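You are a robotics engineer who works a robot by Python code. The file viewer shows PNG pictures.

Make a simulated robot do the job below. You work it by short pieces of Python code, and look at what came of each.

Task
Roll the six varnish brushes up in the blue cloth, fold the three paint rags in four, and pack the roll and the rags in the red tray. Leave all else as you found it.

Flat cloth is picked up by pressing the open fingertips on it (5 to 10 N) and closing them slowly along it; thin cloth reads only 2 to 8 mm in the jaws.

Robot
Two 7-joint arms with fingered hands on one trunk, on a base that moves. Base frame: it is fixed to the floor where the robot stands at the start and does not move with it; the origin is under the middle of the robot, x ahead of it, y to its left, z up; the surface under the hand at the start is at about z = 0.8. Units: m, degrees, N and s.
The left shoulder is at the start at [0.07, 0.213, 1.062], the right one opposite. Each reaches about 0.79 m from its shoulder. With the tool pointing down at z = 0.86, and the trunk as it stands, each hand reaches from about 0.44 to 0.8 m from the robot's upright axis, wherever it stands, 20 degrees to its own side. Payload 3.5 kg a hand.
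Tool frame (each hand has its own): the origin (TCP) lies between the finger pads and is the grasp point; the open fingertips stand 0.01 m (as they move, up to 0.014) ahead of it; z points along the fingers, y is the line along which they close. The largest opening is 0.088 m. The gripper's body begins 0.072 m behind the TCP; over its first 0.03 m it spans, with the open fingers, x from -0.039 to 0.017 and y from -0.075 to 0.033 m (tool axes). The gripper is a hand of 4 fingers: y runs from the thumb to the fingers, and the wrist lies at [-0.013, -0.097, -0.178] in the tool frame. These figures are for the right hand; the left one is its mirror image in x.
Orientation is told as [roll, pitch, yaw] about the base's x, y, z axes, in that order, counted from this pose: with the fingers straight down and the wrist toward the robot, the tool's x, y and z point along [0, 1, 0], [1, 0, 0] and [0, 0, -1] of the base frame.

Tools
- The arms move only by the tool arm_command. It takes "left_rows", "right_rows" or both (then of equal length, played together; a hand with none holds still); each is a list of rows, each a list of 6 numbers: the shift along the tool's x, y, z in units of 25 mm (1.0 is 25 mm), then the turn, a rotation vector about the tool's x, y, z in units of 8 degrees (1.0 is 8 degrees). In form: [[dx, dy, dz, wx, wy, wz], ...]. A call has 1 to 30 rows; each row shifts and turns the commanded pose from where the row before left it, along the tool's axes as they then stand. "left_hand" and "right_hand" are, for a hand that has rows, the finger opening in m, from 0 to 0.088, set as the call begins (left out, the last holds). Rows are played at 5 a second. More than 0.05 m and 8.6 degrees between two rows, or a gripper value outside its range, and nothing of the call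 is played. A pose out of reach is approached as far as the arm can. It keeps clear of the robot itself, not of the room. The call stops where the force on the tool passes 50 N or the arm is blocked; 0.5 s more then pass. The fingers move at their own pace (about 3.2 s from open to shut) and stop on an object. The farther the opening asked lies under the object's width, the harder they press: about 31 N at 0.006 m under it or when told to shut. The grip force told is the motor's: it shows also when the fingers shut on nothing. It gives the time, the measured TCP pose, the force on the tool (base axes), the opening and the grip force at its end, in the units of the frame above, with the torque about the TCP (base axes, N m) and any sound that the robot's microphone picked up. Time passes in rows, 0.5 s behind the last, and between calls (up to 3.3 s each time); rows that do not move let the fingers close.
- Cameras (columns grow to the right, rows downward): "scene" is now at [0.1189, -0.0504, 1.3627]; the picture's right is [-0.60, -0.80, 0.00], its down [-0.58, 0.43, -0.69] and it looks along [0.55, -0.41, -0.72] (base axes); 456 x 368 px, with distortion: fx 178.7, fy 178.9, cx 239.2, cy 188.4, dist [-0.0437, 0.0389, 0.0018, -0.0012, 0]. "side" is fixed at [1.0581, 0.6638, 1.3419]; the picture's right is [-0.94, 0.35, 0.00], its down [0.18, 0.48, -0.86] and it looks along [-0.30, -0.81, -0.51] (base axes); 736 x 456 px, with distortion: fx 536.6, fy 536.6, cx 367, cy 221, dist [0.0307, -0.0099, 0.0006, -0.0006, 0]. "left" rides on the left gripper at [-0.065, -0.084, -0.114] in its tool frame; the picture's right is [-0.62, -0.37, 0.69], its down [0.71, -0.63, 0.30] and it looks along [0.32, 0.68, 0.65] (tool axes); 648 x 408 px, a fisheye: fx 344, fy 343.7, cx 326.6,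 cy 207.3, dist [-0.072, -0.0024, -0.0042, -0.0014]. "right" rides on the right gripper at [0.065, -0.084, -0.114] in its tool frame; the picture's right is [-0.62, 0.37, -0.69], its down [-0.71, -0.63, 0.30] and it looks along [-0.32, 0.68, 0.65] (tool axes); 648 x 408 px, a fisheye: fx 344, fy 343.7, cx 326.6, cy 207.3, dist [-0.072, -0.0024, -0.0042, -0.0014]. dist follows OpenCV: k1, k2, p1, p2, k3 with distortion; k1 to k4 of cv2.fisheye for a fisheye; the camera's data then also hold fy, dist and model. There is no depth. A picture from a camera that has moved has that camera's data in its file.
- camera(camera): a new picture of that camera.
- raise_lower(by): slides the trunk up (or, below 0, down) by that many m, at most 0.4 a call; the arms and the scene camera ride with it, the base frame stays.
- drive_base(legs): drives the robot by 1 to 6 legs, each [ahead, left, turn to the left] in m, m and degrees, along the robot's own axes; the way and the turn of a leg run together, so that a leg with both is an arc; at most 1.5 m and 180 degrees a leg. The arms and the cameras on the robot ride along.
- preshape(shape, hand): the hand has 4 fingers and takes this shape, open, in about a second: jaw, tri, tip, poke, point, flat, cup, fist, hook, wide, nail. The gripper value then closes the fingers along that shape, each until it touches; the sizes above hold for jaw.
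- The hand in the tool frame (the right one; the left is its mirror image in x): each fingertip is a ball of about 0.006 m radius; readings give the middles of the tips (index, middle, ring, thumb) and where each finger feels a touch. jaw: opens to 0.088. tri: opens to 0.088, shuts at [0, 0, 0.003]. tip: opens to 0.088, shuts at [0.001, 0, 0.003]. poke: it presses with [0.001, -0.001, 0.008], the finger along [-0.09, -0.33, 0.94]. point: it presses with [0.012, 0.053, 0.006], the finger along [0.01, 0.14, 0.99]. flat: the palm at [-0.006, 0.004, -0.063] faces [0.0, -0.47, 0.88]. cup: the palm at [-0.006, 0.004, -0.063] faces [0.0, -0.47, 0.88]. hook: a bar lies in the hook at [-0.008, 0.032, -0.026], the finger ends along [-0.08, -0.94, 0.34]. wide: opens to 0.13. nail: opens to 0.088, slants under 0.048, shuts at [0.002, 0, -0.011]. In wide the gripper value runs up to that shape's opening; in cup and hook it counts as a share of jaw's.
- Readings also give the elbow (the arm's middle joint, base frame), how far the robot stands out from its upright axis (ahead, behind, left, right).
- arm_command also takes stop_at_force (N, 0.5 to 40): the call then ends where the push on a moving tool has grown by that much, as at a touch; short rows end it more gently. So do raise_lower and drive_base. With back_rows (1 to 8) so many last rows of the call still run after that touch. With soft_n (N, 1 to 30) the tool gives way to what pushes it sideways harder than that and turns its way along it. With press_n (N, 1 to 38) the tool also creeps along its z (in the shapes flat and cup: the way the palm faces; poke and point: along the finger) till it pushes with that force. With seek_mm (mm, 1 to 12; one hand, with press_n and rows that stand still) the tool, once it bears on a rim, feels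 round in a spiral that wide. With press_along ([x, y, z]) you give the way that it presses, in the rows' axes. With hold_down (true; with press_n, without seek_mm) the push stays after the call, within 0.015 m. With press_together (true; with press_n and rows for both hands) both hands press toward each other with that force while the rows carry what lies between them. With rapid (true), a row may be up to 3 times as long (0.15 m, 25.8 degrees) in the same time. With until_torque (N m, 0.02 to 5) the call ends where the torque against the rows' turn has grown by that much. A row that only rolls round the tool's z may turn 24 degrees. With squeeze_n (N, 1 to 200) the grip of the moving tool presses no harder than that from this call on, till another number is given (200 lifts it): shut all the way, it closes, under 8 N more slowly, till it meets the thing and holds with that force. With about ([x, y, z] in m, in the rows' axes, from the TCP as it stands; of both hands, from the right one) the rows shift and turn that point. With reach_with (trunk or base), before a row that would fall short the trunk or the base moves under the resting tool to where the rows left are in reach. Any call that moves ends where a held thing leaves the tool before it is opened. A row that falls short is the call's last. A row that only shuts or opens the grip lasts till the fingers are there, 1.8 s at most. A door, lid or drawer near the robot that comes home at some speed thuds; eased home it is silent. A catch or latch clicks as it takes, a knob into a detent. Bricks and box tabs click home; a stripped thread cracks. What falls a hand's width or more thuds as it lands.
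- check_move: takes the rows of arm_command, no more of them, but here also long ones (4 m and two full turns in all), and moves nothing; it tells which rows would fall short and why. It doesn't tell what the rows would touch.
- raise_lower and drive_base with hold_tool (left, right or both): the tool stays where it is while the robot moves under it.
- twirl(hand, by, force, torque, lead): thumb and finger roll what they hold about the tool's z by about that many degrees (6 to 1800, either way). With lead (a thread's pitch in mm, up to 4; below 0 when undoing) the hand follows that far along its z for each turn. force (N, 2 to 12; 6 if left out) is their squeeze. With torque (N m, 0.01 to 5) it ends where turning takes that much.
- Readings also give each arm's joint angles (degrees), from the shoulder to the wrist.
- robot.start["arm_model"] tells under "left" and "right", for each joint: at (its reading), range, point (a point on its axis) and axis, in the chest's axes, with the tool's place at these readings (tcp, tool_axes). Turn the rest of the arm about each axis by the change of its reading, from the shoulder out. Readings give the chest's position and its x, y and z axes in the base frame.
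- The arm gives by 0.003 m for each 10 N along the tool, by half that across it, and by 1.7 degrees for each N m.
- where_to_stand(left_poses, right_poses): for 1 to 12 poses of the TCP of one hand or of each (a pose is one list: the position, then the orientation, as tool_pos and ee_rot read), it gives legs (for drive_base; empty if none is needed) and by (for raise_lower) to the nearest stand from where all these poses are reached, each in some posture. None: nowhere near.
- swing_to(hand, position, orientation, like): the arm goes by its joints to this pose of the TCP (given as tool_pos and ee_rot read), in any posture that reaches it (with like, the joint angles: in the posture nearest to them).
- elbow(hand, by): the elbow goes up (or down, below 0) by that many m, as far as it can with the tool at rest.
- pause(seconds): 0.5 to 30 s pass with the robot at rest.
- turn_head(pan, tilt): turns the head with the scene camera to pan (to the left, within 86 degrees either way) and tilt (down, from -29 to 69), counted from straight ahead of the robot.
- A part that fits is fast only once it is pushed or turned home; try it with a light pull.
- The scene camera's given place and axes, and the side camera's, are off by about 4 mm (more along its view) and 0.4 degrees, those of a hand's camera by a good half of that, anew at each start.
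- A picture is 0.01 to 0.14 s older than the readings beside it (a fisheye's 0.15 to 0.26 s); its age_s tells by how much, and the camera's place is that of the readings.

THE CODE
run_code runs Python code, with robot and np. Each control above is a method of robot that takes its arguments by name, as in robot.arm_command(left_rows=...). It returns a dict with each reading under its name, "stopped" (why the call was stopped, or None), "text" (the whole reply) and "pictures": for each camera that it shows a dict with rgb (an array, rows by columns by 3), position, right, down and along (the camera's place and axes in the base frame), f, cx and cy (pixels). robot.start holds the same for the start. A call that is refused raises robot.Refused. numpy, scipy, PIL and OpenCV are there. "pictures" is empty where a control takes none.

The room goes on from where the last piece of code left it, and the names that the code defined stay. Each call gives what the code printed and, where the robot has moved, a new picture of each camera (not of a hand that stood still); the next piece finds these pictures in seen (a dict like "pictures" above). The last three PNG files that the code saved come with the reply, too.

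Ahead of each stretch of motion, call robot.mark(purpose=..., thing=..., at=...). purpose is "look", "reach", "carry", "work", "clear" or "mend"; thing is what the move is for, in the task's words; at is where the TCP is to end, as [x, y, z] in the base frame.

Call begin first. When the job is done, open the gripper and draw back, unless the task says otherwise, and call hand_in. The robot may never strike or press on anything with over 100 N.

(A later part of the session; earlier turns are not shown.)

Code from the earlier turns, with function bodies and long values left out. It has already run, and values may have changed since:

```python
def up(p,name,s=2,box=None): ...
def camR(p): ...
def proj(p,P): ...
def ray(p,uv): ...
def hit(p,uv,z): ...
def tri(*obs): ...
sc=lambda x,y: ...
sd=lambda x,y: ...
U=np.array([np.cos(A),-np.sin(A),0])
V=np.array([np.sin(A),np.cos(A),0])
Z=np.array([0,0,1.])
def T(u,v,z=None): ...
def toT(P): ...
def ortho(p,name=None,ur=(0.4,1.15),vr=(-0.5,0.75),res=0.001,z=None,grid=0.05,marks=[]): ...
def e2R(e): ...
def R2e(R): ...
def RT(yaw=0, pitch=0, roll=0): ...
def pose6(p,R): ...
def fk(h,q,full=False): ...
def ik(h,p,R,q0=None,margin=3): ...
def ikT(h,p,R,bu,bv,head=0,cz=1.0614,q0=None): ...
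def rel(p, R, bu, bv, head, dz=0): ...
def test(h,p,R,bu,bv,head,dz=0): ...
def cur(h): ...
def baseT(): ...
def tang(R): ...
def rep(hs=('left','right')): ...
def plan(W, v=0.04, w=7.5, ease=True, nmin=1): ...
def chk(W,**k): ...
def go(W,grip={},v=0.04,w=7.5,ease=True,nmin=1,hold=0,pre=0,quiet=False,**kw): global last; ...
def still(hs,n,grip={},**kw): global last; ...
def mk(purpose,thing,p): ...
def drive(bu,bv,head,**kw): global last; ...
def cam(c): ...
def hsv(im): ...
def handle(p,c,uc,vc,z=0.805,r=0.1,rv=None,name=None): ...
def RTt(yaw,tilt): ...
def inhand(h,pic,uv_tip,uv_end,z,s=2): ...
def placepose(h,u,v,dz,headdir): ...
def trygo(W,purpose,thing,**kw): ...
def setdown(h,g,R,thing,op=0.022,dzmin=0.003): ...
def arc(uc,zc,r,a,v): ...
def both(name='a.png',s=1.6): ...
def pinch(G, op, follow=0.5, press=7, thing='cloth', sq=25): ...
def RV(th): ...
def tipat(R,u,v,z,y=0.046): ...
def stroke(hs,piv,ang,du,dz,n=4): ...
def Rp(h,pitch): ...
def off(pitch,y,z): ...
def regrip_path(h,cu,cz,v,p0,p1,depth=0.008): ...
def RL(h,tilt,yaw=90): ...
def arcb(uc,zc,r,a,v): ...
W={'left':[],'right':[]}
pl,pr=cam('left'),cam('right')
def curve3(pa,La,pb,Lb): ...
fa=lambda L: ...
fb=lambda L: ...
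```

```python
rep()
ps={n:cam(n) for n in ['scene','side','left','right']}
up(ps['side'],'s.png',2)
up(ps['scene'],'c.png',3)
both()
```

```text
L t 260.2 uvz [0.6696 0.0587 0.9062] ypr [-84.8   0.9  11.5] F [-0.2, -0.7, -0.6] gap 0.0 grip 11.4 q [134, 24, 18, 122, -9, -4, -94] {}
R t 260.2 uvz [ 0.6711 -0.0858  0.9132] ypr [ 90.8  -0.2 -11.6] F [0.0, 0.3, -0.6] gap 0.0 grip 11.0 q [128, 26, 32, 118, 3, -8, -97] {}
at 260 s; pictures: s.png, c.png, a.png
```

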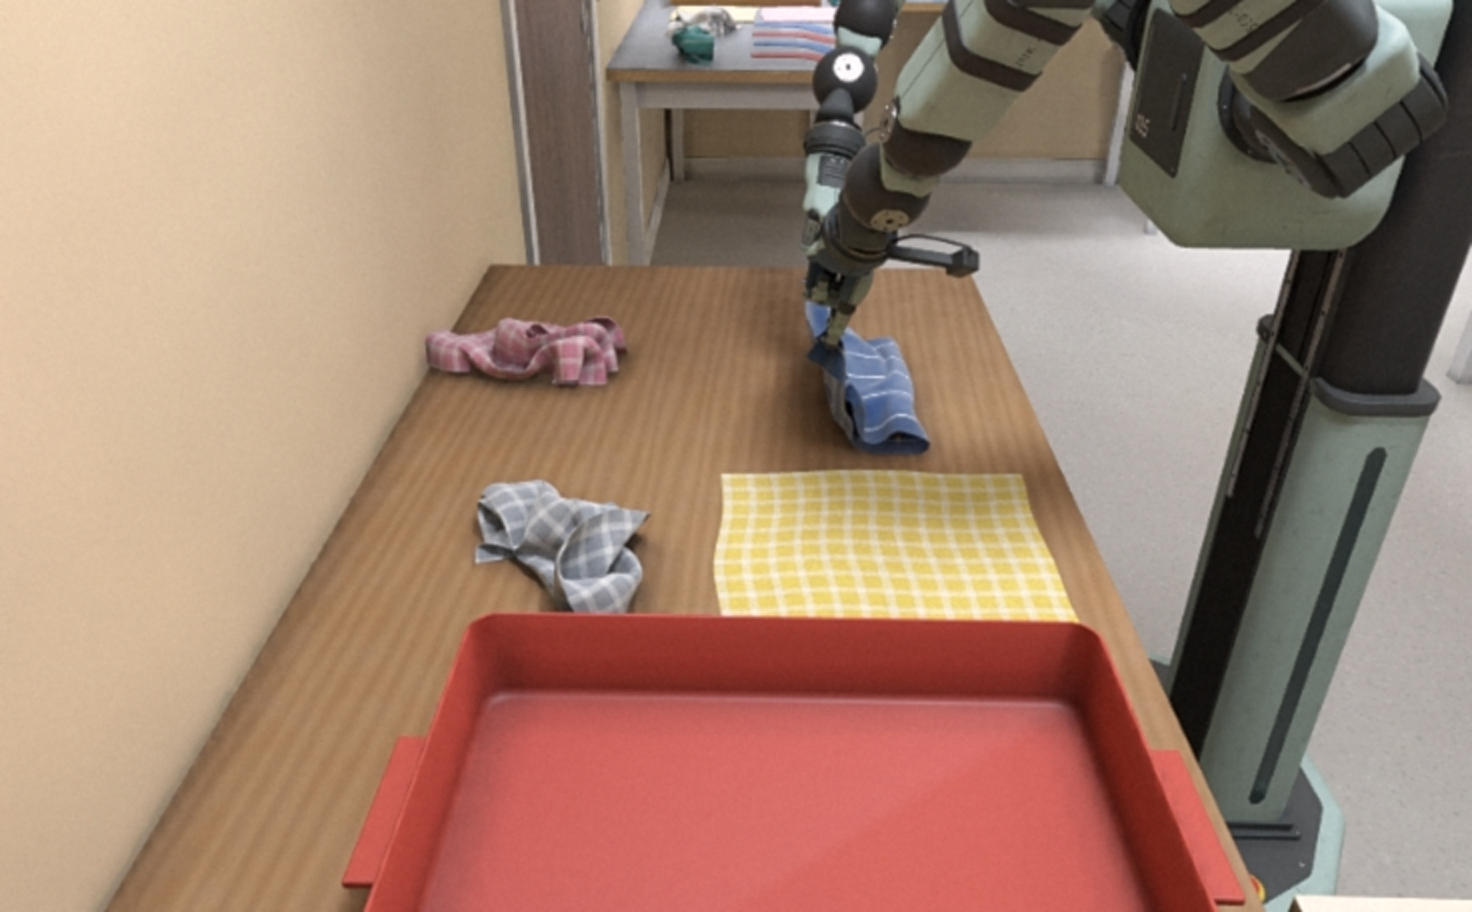

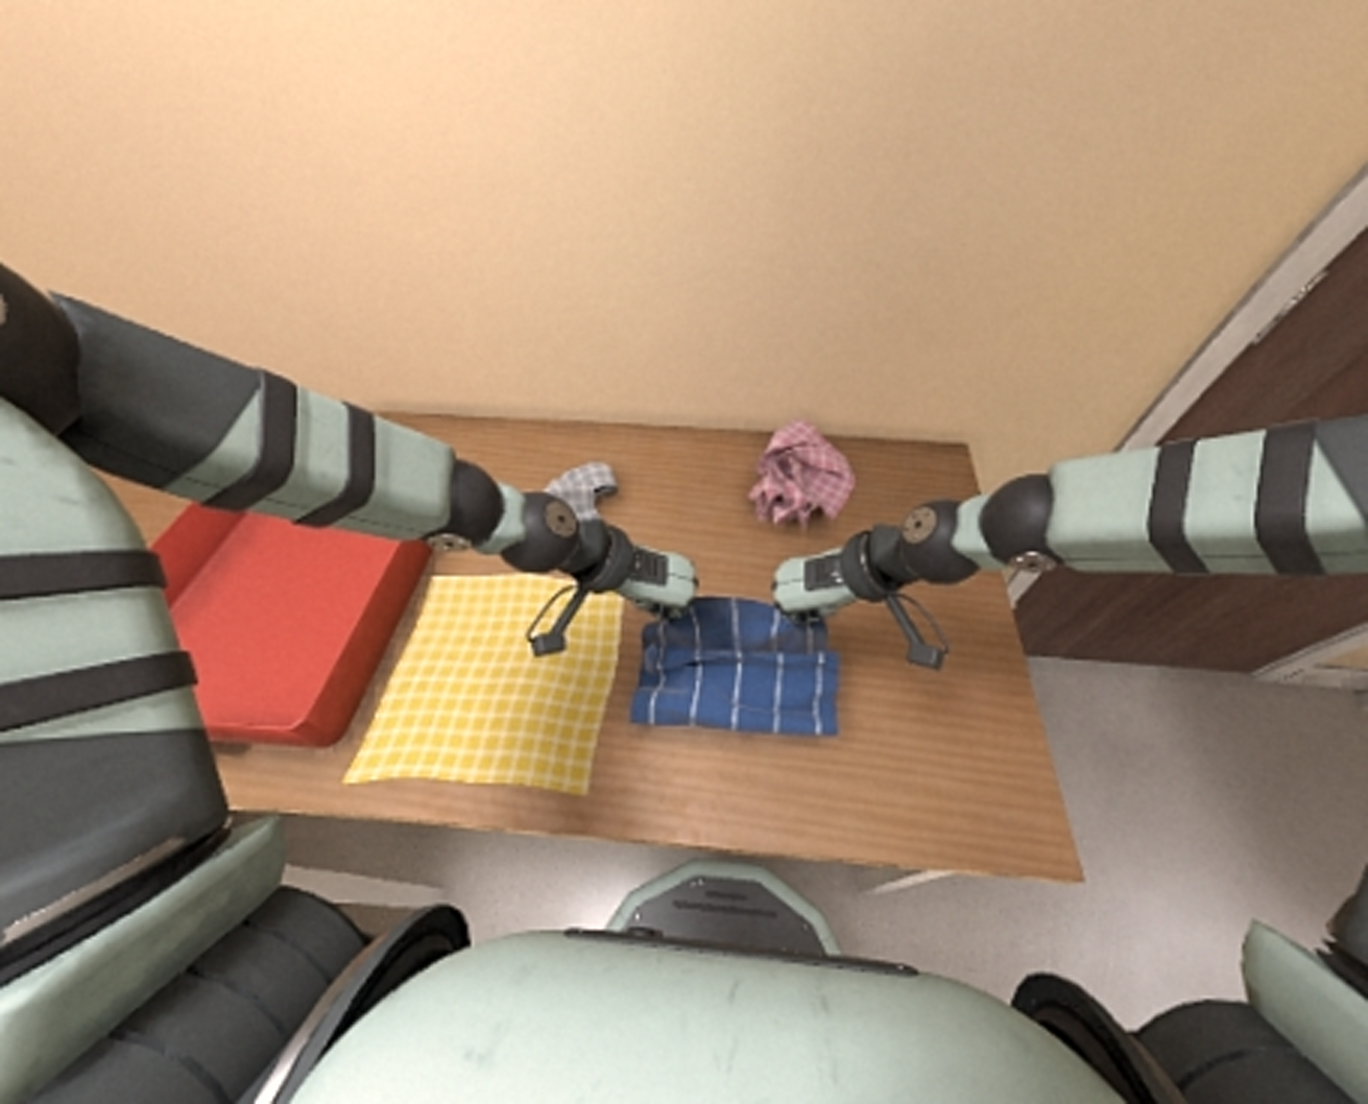

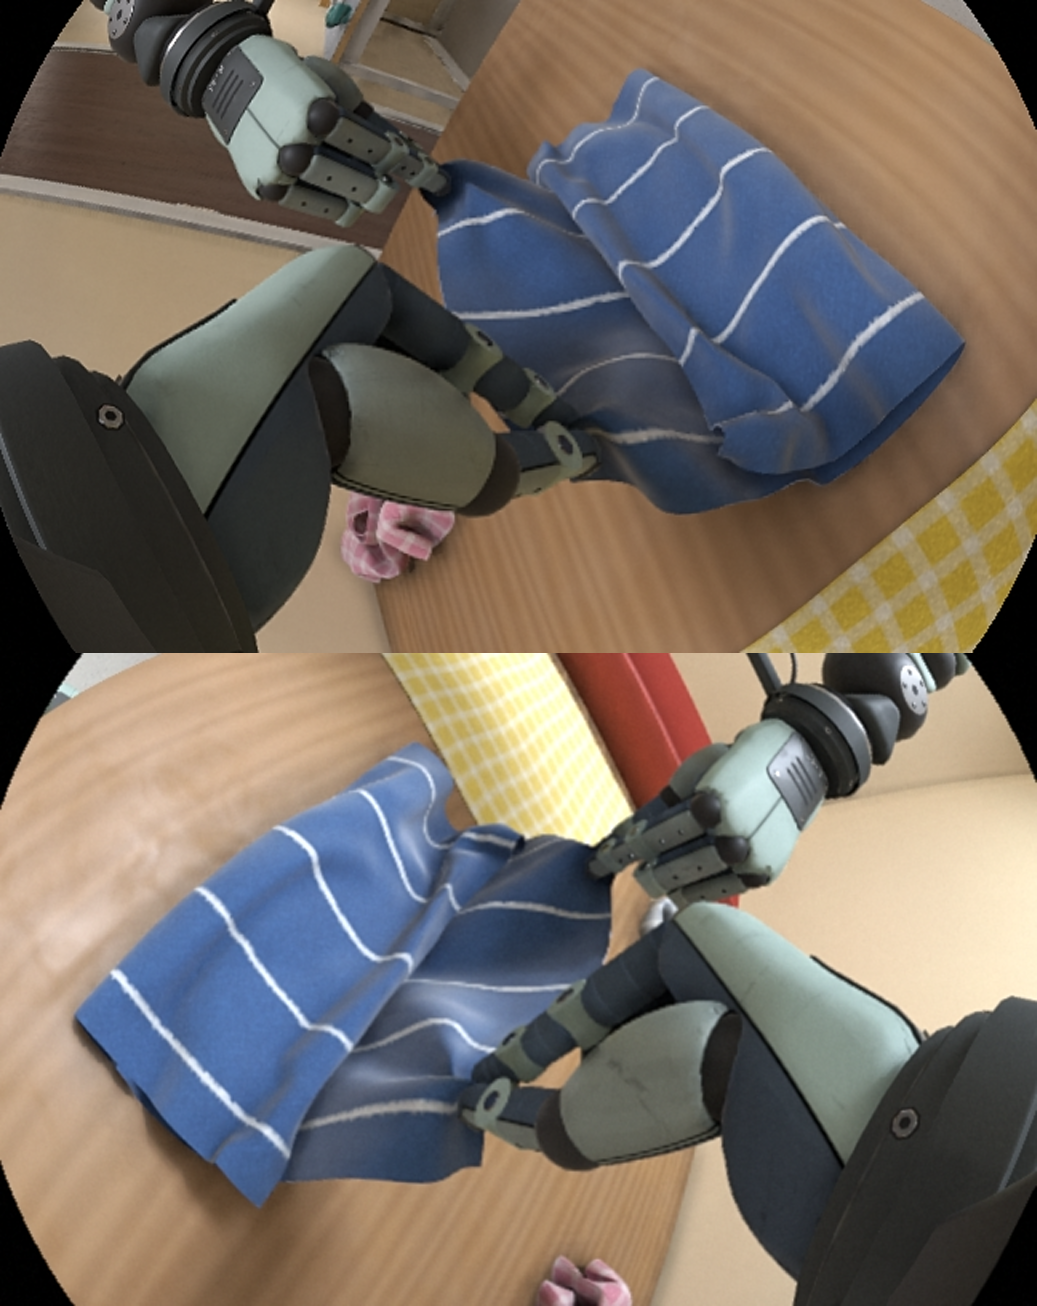

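```python
def rel2(du,dz,tilt=0,dv=0,hs=('left','right')):
    W={}
    for h in hs:
        p,R=cur(h);s=1 if h=='left' else -1
        W[h]=[(p+U*du+Z*dz+V*dv*s,RV(tilt)@R)]
    return W
W=rel2(-0.018,0.016,0,0.002)
trygo(W,'work','blue cloth: roll the brushes up',v=0.006)
ps={n:cam(n) for n in ['side','left','right']}
up(ps['side'],'s.png',6,(380,110,500,240))
both()
```

```text
L t 261.8 uvz [0.6505 0.0605 0.9216] ypr [-84.7   0.9  11.5] F [-0.9, -0.8, -0.3] gap 0.0 grip 11.2 q [138, 25, 17, 127, -8, -3, -93] {}
R t 261.8 uvz [ 0.6526 -0.0881  0.9289] ypr [ 90.8  -0.2 -12.1] F [-0.2, 0.4, -1.0] gap 0.0 grip 11.5 q [132, 28, 32, 124, 4, -7, -96] {}
at 262 s; pictures: scene, right, left, side, s.png, a.png
```

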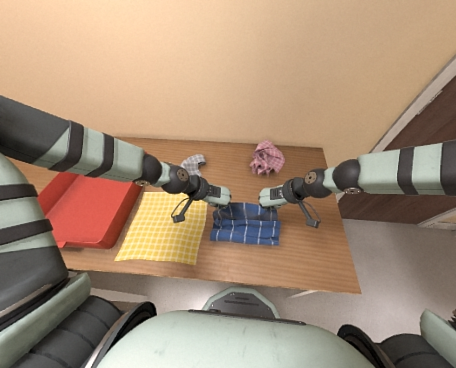

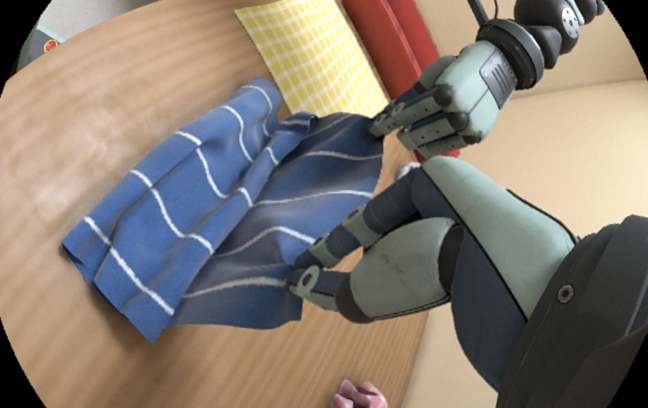

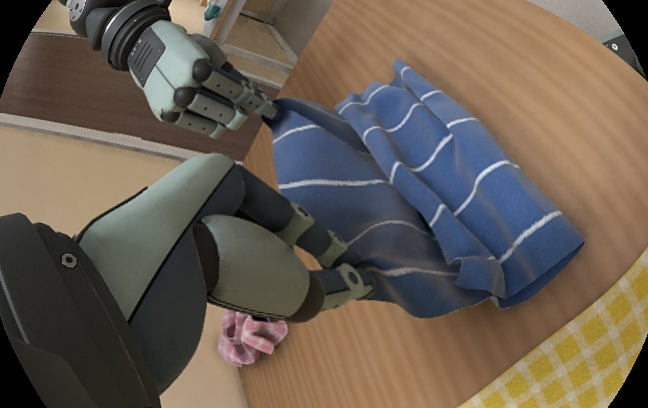

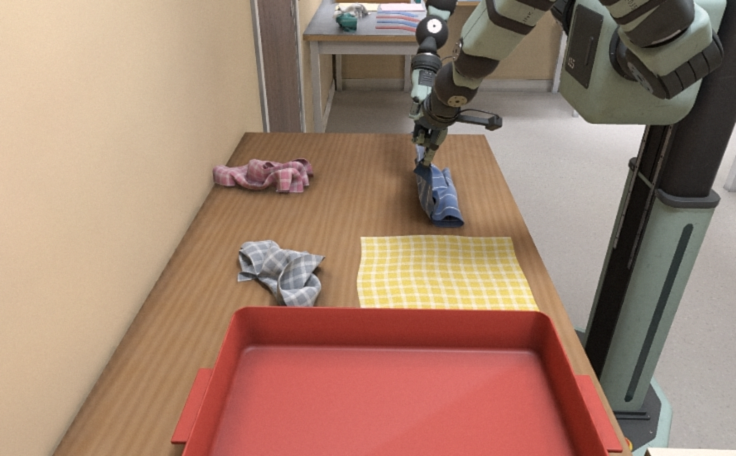

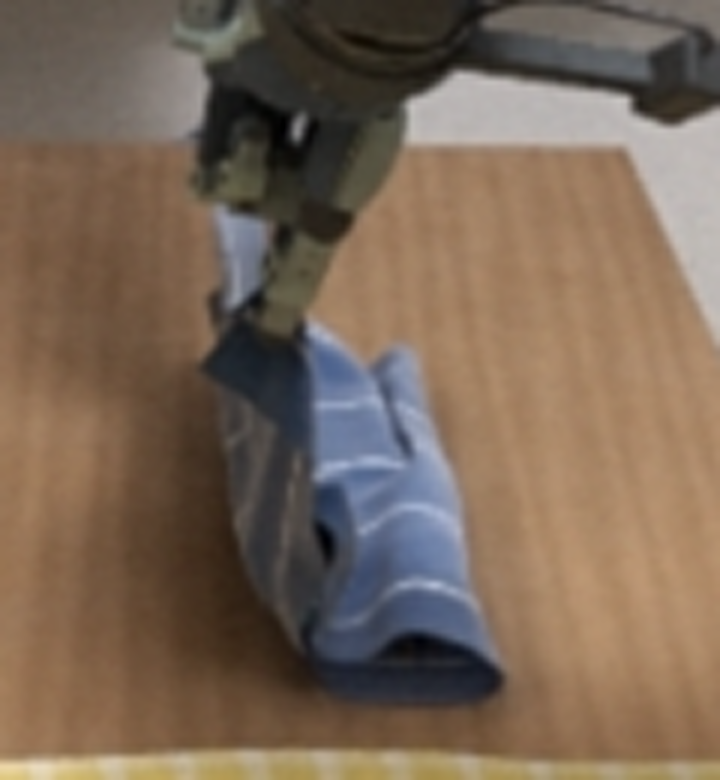

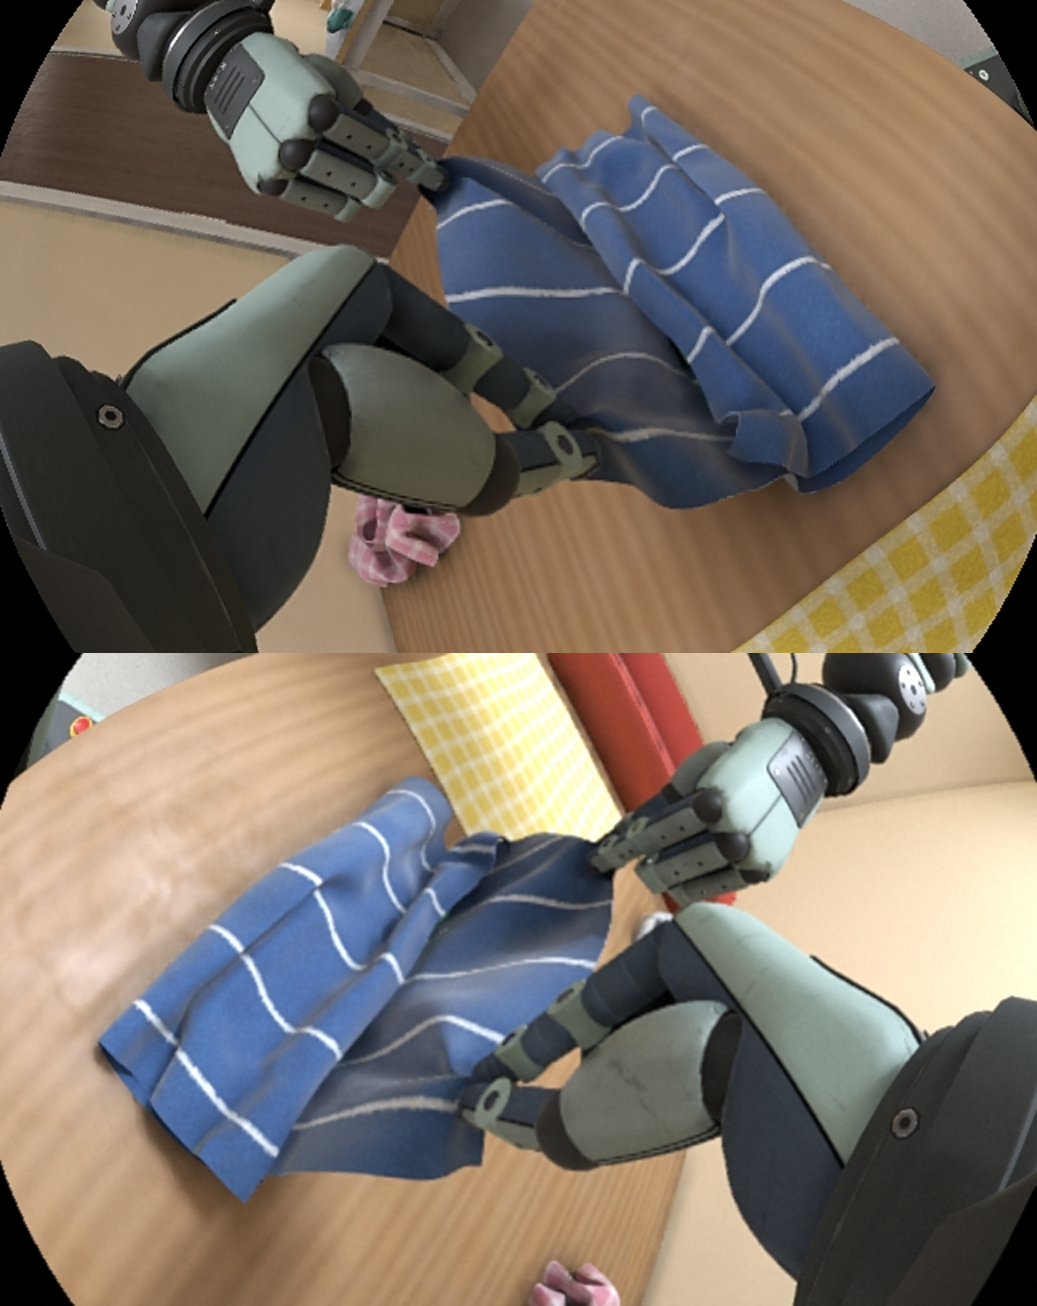

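```python
def AB(La,Lb): return [(x/1.6,y/1.6) for x,y in La],[(x/1.6,(y-653)/1.6) for x,y in Lb]
pl,pr=ps['left'],ps['right']
for La,Lb in [([(625,293),(628,275),(636,261),(660,272),(690,258),(720,215),(722,198),(745,191),(762,192)],[(400,980),(397,965),(390,957),(360,968),(335,945),(320,905),(315,880),(298,868),(283,866)]),
              ([(583,222),(586,210),(597,206),(625,208),(655,187),(670,168),(675,152),(700,147)],[(338,1057),(330,1040),(318,1031),(290,1028),(265,995),(245,955),(230,938),(213,928)]),
              ([(447,298),(500,293),(560,290),(620,293)],[(592,965),(550,961),(480,972),(402,982)])]:
    a,b=AB(La,Lb); print(curve3(pl,a,pr,b))
```

```text
[[ 0.6479 -0.0223  0.842   0.0001]
 [ 0.6392 -0.0235  0.8466  0.    ]
 [ 0.634  -0.0296  0.8416  0.0001]
 [ 0.6341 -0.0269  0.8265  0.0003]
 [ 0.6198 -0.0244  0.8184  0.0001]
 [ 0.5928 -0.0204  0.8255  0.0001]
 [ 0.5855 -0.0231  0.8284  0.0002]
 [ 0.5767 -0.0234  0.818   0.0001]
 [ 0.574  -0.0202  0.8115  0.002 ]]
[[ 0.6439 -0.0738  0.8445  0.0001]
 [ 0.6371 -0.0748  0.8465  0.0001]
 [ 0.6329 -0.0755  0.8414  0.0002]
 [ 0.6274 -0.0745  0.8256  0.    ]
 [ 0.6085 -0.071   0.8204  0.0003]
 [ 0.5948 -0.0691  0.8216  0.0002]
 [ 0.5859 -0.0711  0.8234  0.    ]
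 [ 0.5768 -0.0699  0.8122  0.0007]]
[[ 0.6662 -0.0127  0.9281  0.0001]
 [ 0.6597 -0.0153  0.9063  0.0005]
 [ 0.6547 -0.0204  0.8774  0.0001]
 [ 0.6497 -0.0237  0.8432  0.0001]]
at 262 s; pictures: none, as the robot has not moved
```

```python
W=rel2(-0.012,0.015,0,0.0)
trygo(W,'work','blue cloth: roll the brushes up',v=0.006)
ps={n:cam(n) for n in ['side','left','right']}
up(ps['side'],'s.png',6,(380,110,500,240))
both()
```

```text
L t 263.0 uvz [0.6383 0.0608 0.9364] ypr [-84.8   0.9  11.5] F [-0.6, -0.7, -0.3] gap 0.0 grip 11.0 q [142, 26, 18, 130, -6, -3, -92] {}
R t 263.0 uvz [ 0.6408 -0.0883  0.9445] ypr [ 90.8  -0.1 -12.1] F [0.0, 0.7, -0.8] gap 0.0 grip 10.9 q [136, 29, 32, 127, 5, -7, -94] {}
at 263 s; pictures: scene, right, left, side, s.png, a.png
```

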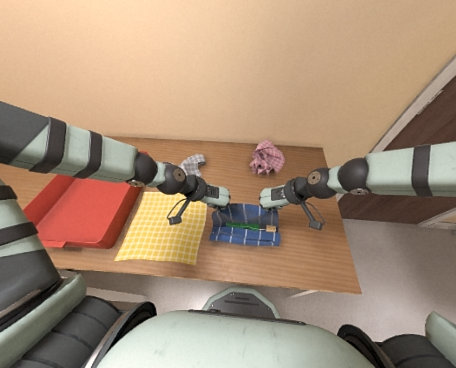

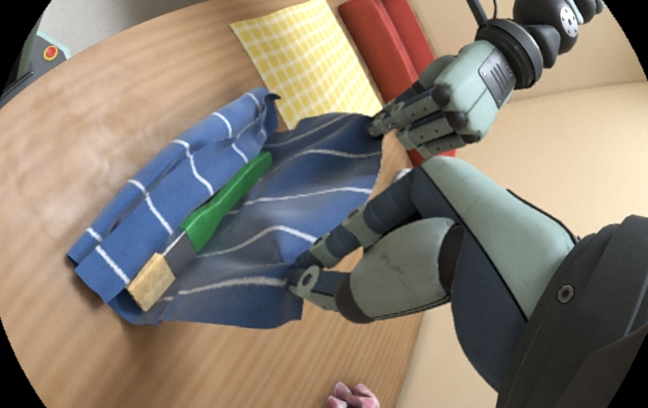

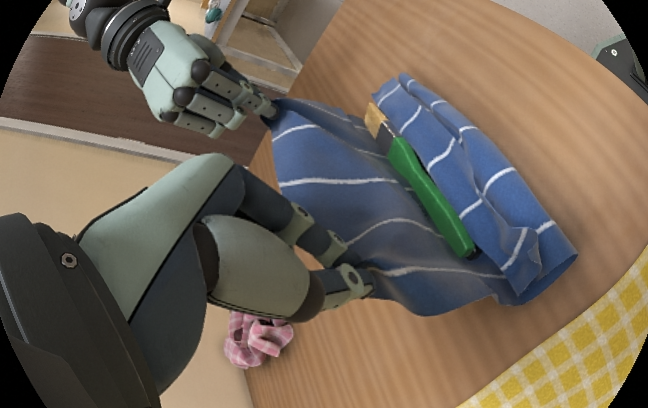

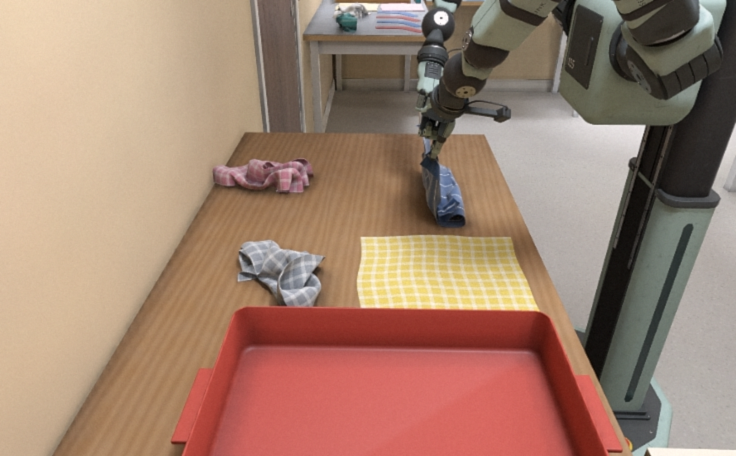

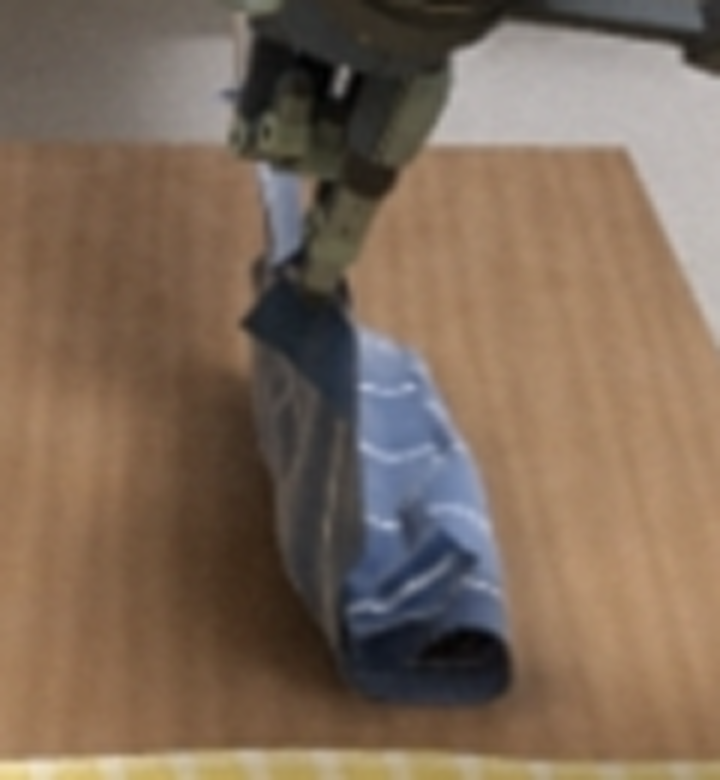

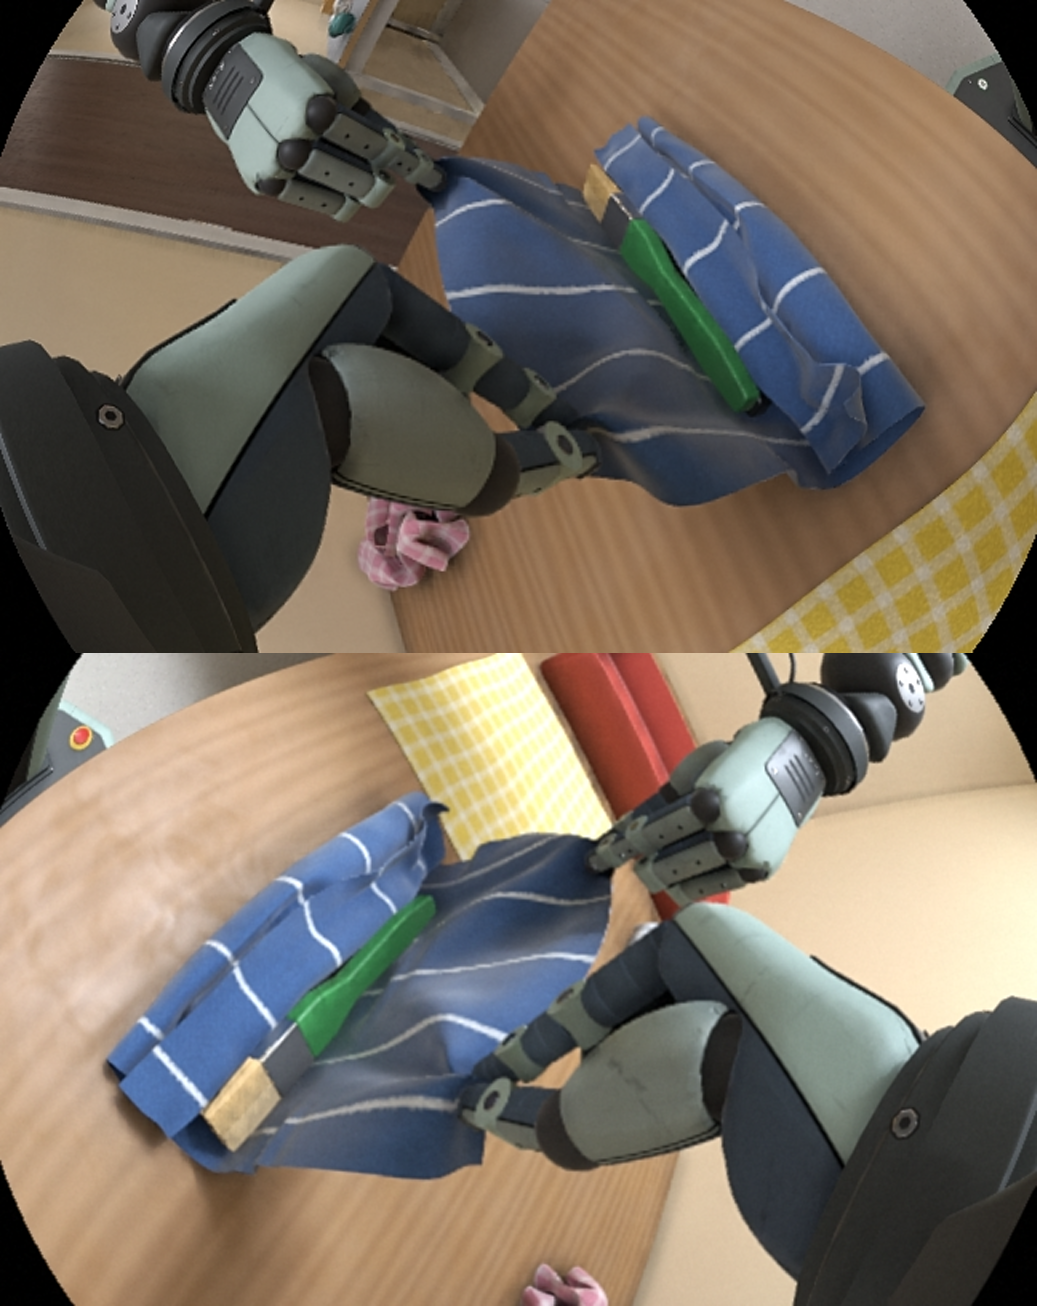

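```python
pl,pr=ps['left'],ps['right']
up(pl,'l.png',4,(340,60,600,320));up(pr,'r.png',4,(50,70,310,340))
```

```text
at 263 s; pictures: l.png, r.png
```

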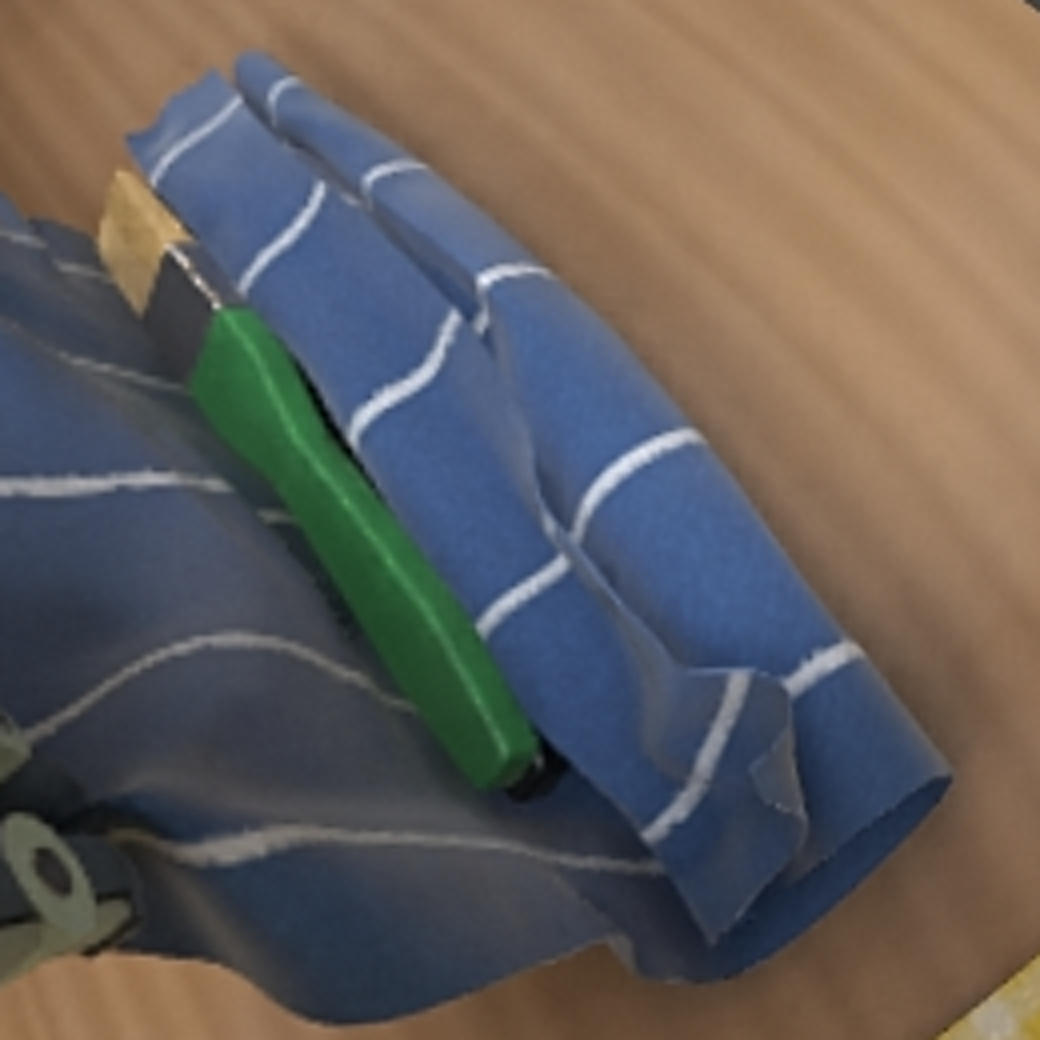

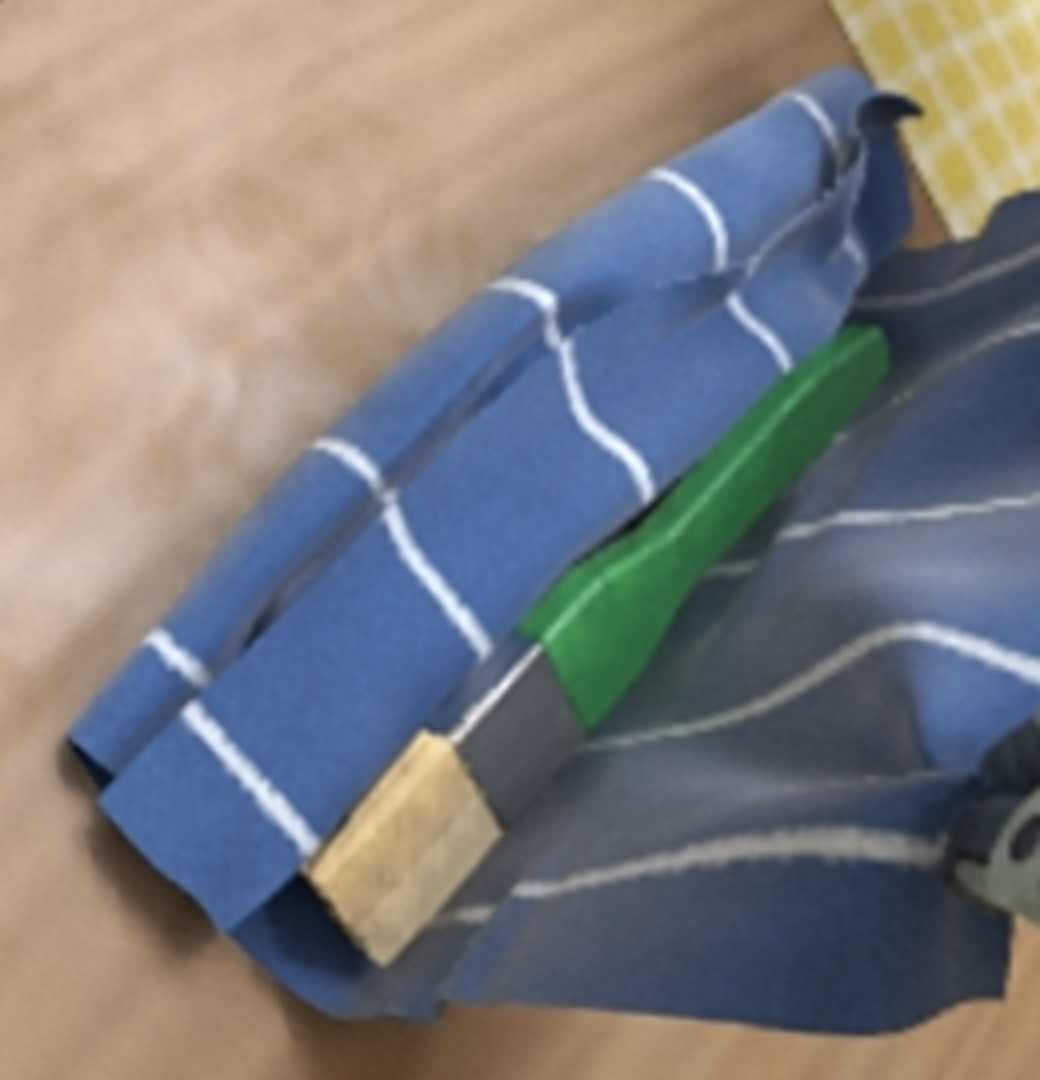

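```python
for du,dz in [(-0.04,0.04),(-0.06,0.06),(-0.08,0.08)]:
    W=rel2(du,dz);print(du,dz);chk(W)
print(baseT())
A=lambda L:[(340+x/4,60+y/4) for x,y in L];Bq=lambda L:[(50+x/4,70+y/4) for x,y in L]
print(curve3(pl,A([(355,440),(375,405),(425,372),(455,315),(482,285),(520,270),(548,275)]),pr,Bq([(650,497),(635,460),(585,420),(560,345),(548,300),(525,285),(495,287)])))
print(curve3(pl,A([(243,290),(265,255),(305,222),(322,185),(368,185),(395,168),(420,166)]),pr,Bq([(488,655),(450,605),(405,550),(388,500),(370,468),(345,447),(318,443)])))
for a,b in [((122,170),(312,872)),((500,785),(880,372)),((535,748),(862,328)),((215,70),(100,800))]: print(toT(tri((pl,A([a])[0]),(pr,Bq([b])[0]))[0]))
```

```text
-0.04 0.04
2 rows: every row is in reach
left fingertips at the last pose, as now bent (base frame): [[0.578, -0.165, 0.973], [0.578, -0.16, 1.026], [0.59, -0.162, 1.034], [0.582, -0.154, 0.973]]
right fingertips at the last pose, as now bent (base frame): [[0.526, -0.299, 0.981], [0.524, -0.303, 1.034], [0.534, -0.308, 1.043], [0.524, -0.309, 0.982]]
-0.06 0.06
3 rows: every row is in reach
left fingertips at the last pose, as now bent (base frame): [[0.559, -0.157, 0.993], [0.56, -0.152, 1.046], [0.571, -0.154, 1.054], [0.563, -0.147, 0.993]]
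right fingertips at the last pose, as now bent (base frame): [[0.508, -0.292, 1.001], [0.505, -0.295, 1.054], [0.516, -0.3, 1.063], [0.506, -0.302, 1.002]]
-0.08 0.08
3 rows: left hand would fall short: row 3 (row 3: joint 4 at its end (1 is at the shoulder); short by 0.02 m and 0.0 degrees; the last pose is in reach with the trunk moved by -0.05 m; with reach_with the robot looks for a place from which the rows are in reach)
left fingertips at the last pose, as now bent (base frame): [[0.54, -0.15, 1.013], [0.541, -0.145, 1.066], [0.552, -0.147, 1.074], [0.544, -0.139, 1.013]]
right fingertips at the last pose, as now bent (base frame): [[0.489, -0.285, 1.021], [0.487, -0.288, 1.074], [0.497, -0.293, 1.083], [0.487, -0.295, 1.022]]
[ 0.2372 -0.0287 -0.2   ]
[[ 0.6155 -0.0242  0.8284  0.0001]
 [ 0.6073 -0.0253  0.829   0.    ]
 [ 0.596  -0.0239  0.8249  0.    ]
 [ 0.5825 -0.0229  0.8299  0.0001]
 [ 0.5744 -0.0217  0.8304  0.    ]
 [ 0.5682 -0.0235  0.8217  0.0001]
 [ 0.5669 -0.0207  0.8174  0.0017]]
[[ 0.6133 -0.0744  0.8287  0.0002]
 [ 0.6043 -0.0748  0.8293  0.0002]
 [ 0.5927 -0.0737  0.8264  0.    ]
 [ 0.5832 -0.0725  0.8301  0.    ]
 [ 0.5773 -0.0688  0.8226  0.    ]
 [ 0.5709 -0.0703  0.8175  0.0001]
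 [ 0.5685 -0.0696  0.8124  0.0012]]
[ 0.6157 -0.1281  0.8343]
[0.6357 0.0484 0.8262]
[0.6248 0.0492 0.8284]
[ 0.5842 -0.1457  0.8146]
at 263 s; pictures: scene, side
```

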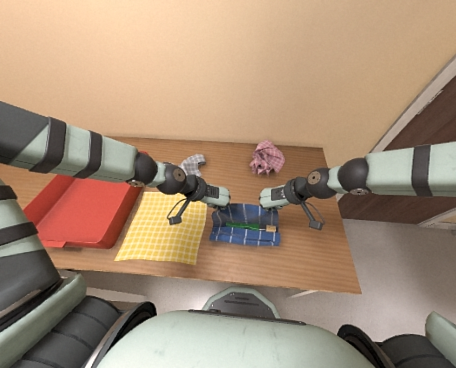

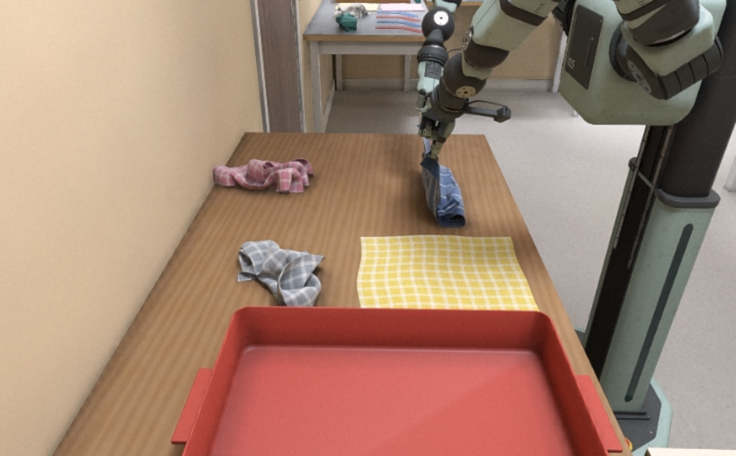

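```python
rep()
W=rel2(-0.03,0.022,0,0.0)
trygo(W,'mend','blue cloth: open the folded-back flap end',v=0.007)
ps={n:cam(n) for n in ['side','left','right']}
up(ps['side'],'s.png',6,(390,110,510,240))
both()
```

```text
L t 263.0 uvz [0.6383 0.0608 0.9364] ypr [-84.8   0.9  11.5] F [-0.6, -0.7, -0.3] gap 0.0 grip 11.0 q [142, 26, 18, 130, -6, -3, -92] {}
R t 263.0 uvz [ 0.6408 -0.0883  0.9445] ypr [ 90.8  -0.1 -12.1] F [0.0, 0.7, -0.8] gap 0.0 grip 10.9 q [136, 29, 32, 127, 5, -7, -94] {}
L t 264.8 uvz [0.6088 0.0608 0.9578] ypr [-84.7   0.9  11.9] F [-0.8, -0.9, -0.7] gap 0.0 grip 11.4 q [149, 28, 17, 138, -5, -2, -90] {}
R t 264.8 uvz [ 0.6114 -0.0882  0.9669] ypr [ 90.8  -0.1 -12.1] F [-0.1, 0.4, -0.8] gap 0.0 grip 12.1 q [142, 31, 33, 133, 7, -6, -90] {}
at 265 s; pictures: scene, right, left, side, s.png, a.png
```

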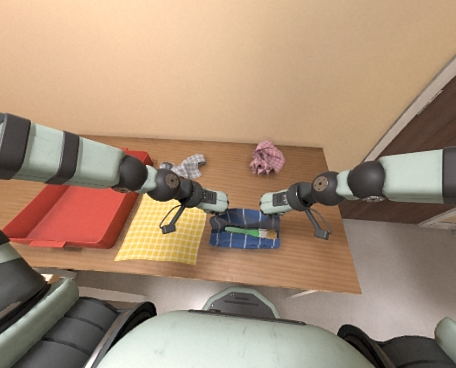

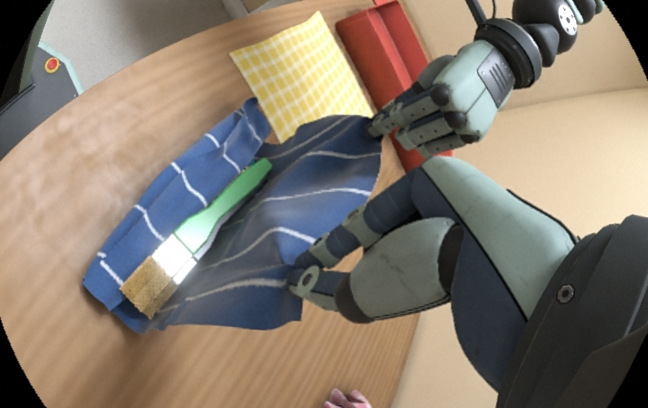

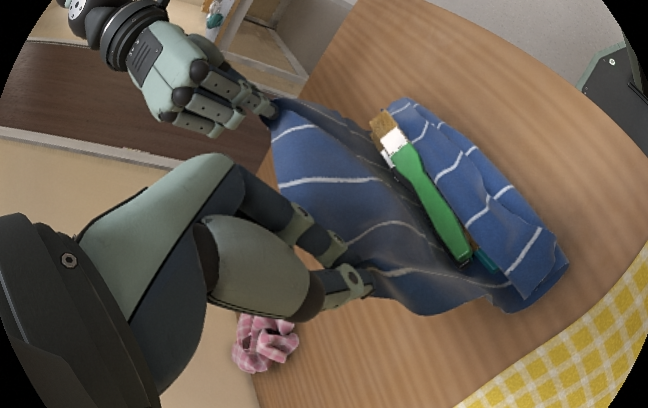

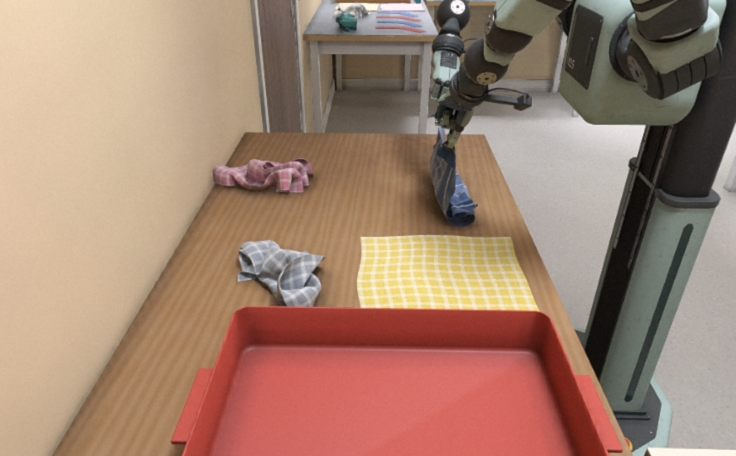

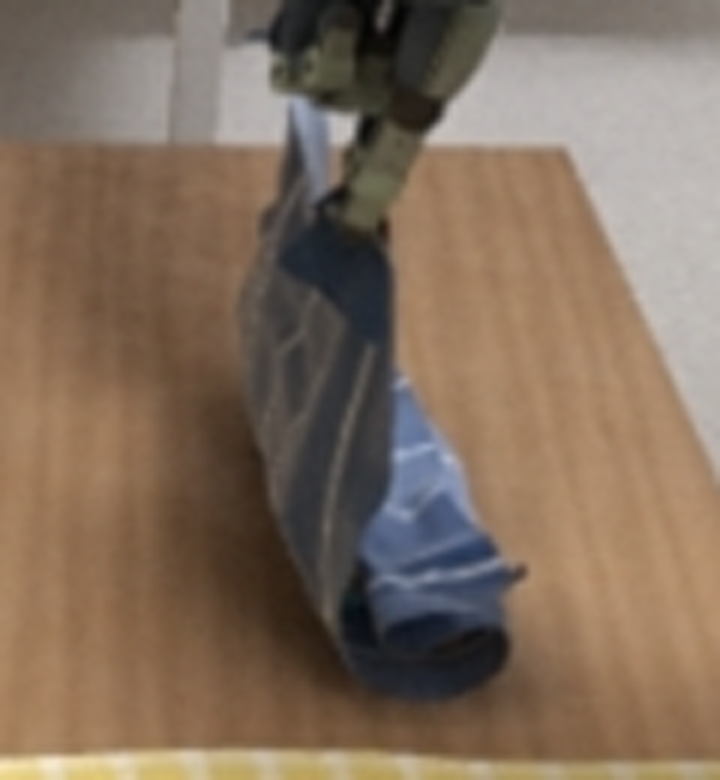

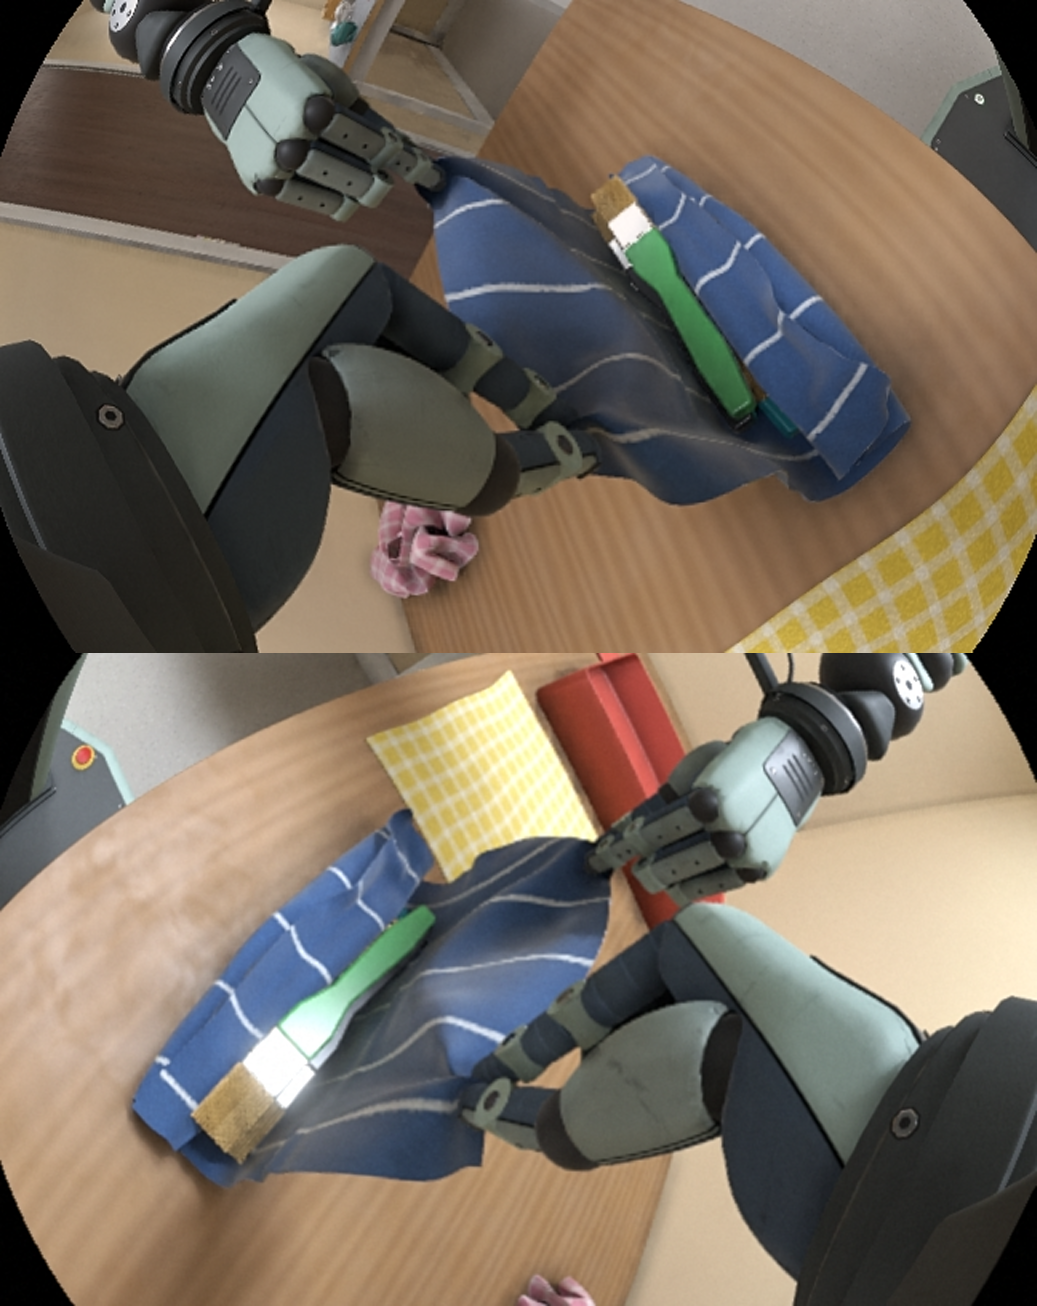

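```python
mk('mend','blue cloth: open the folded-back flap end',cur('left')[0])
drive(0.165,-0.029,0,hold_tool='both')
rep()
W=rel2(-0.028,0.022,0,0.0)
trygo(W,'mend','blue cloth: open the folded-back flap end',v=0.007)
ps={n:cam(n) for n in ['side','left','right']}
up(ps['side'],'s.png',6,(400,110,520,240))
both()
```

```text
base [ 0.1638 -0.0301 -0.2   ] None chest z 1.1494
L t 267.2 uvz [0.6102 0.0609 0.9578] ypr [-84.9   0.9  11.9] F [-0.6, -0.9, -0.3] gap 0.0 grip 10.9 q [142, 25, 19, 121, -6, -12, -89] {}
R t 267.2 uvz [ 0.6121 -0.0878  0.966 ] ypr [ 90.7  -0.1 -12. ] F [-0.3, 0.5, -0.6] gap 0.0 grip 11.0 q [136, 27, 33, 117, 5, -16, -93] {}
L t 268.8 uvz [0.5811 0.0609 0.9797] ypr [-84.8   0.9  11.9] F [-0.4, -0.8, -0.4] gap 0.0 grip 11.1 q [149, 26, 19, 128, -5, -11, -87] {}
R t 268.8 uvz [ 0.584  -0.0878  0.9885] ypr [ 90.7  -0.1 -12.1] F [-0.3, 0.4, -0.5] gap 0.0 grip 11.2 q [142, 29, 34, 123, 6, -15, -90] {}
at 270 s; pictures: scene, right, left, side, s.png, a.png
```

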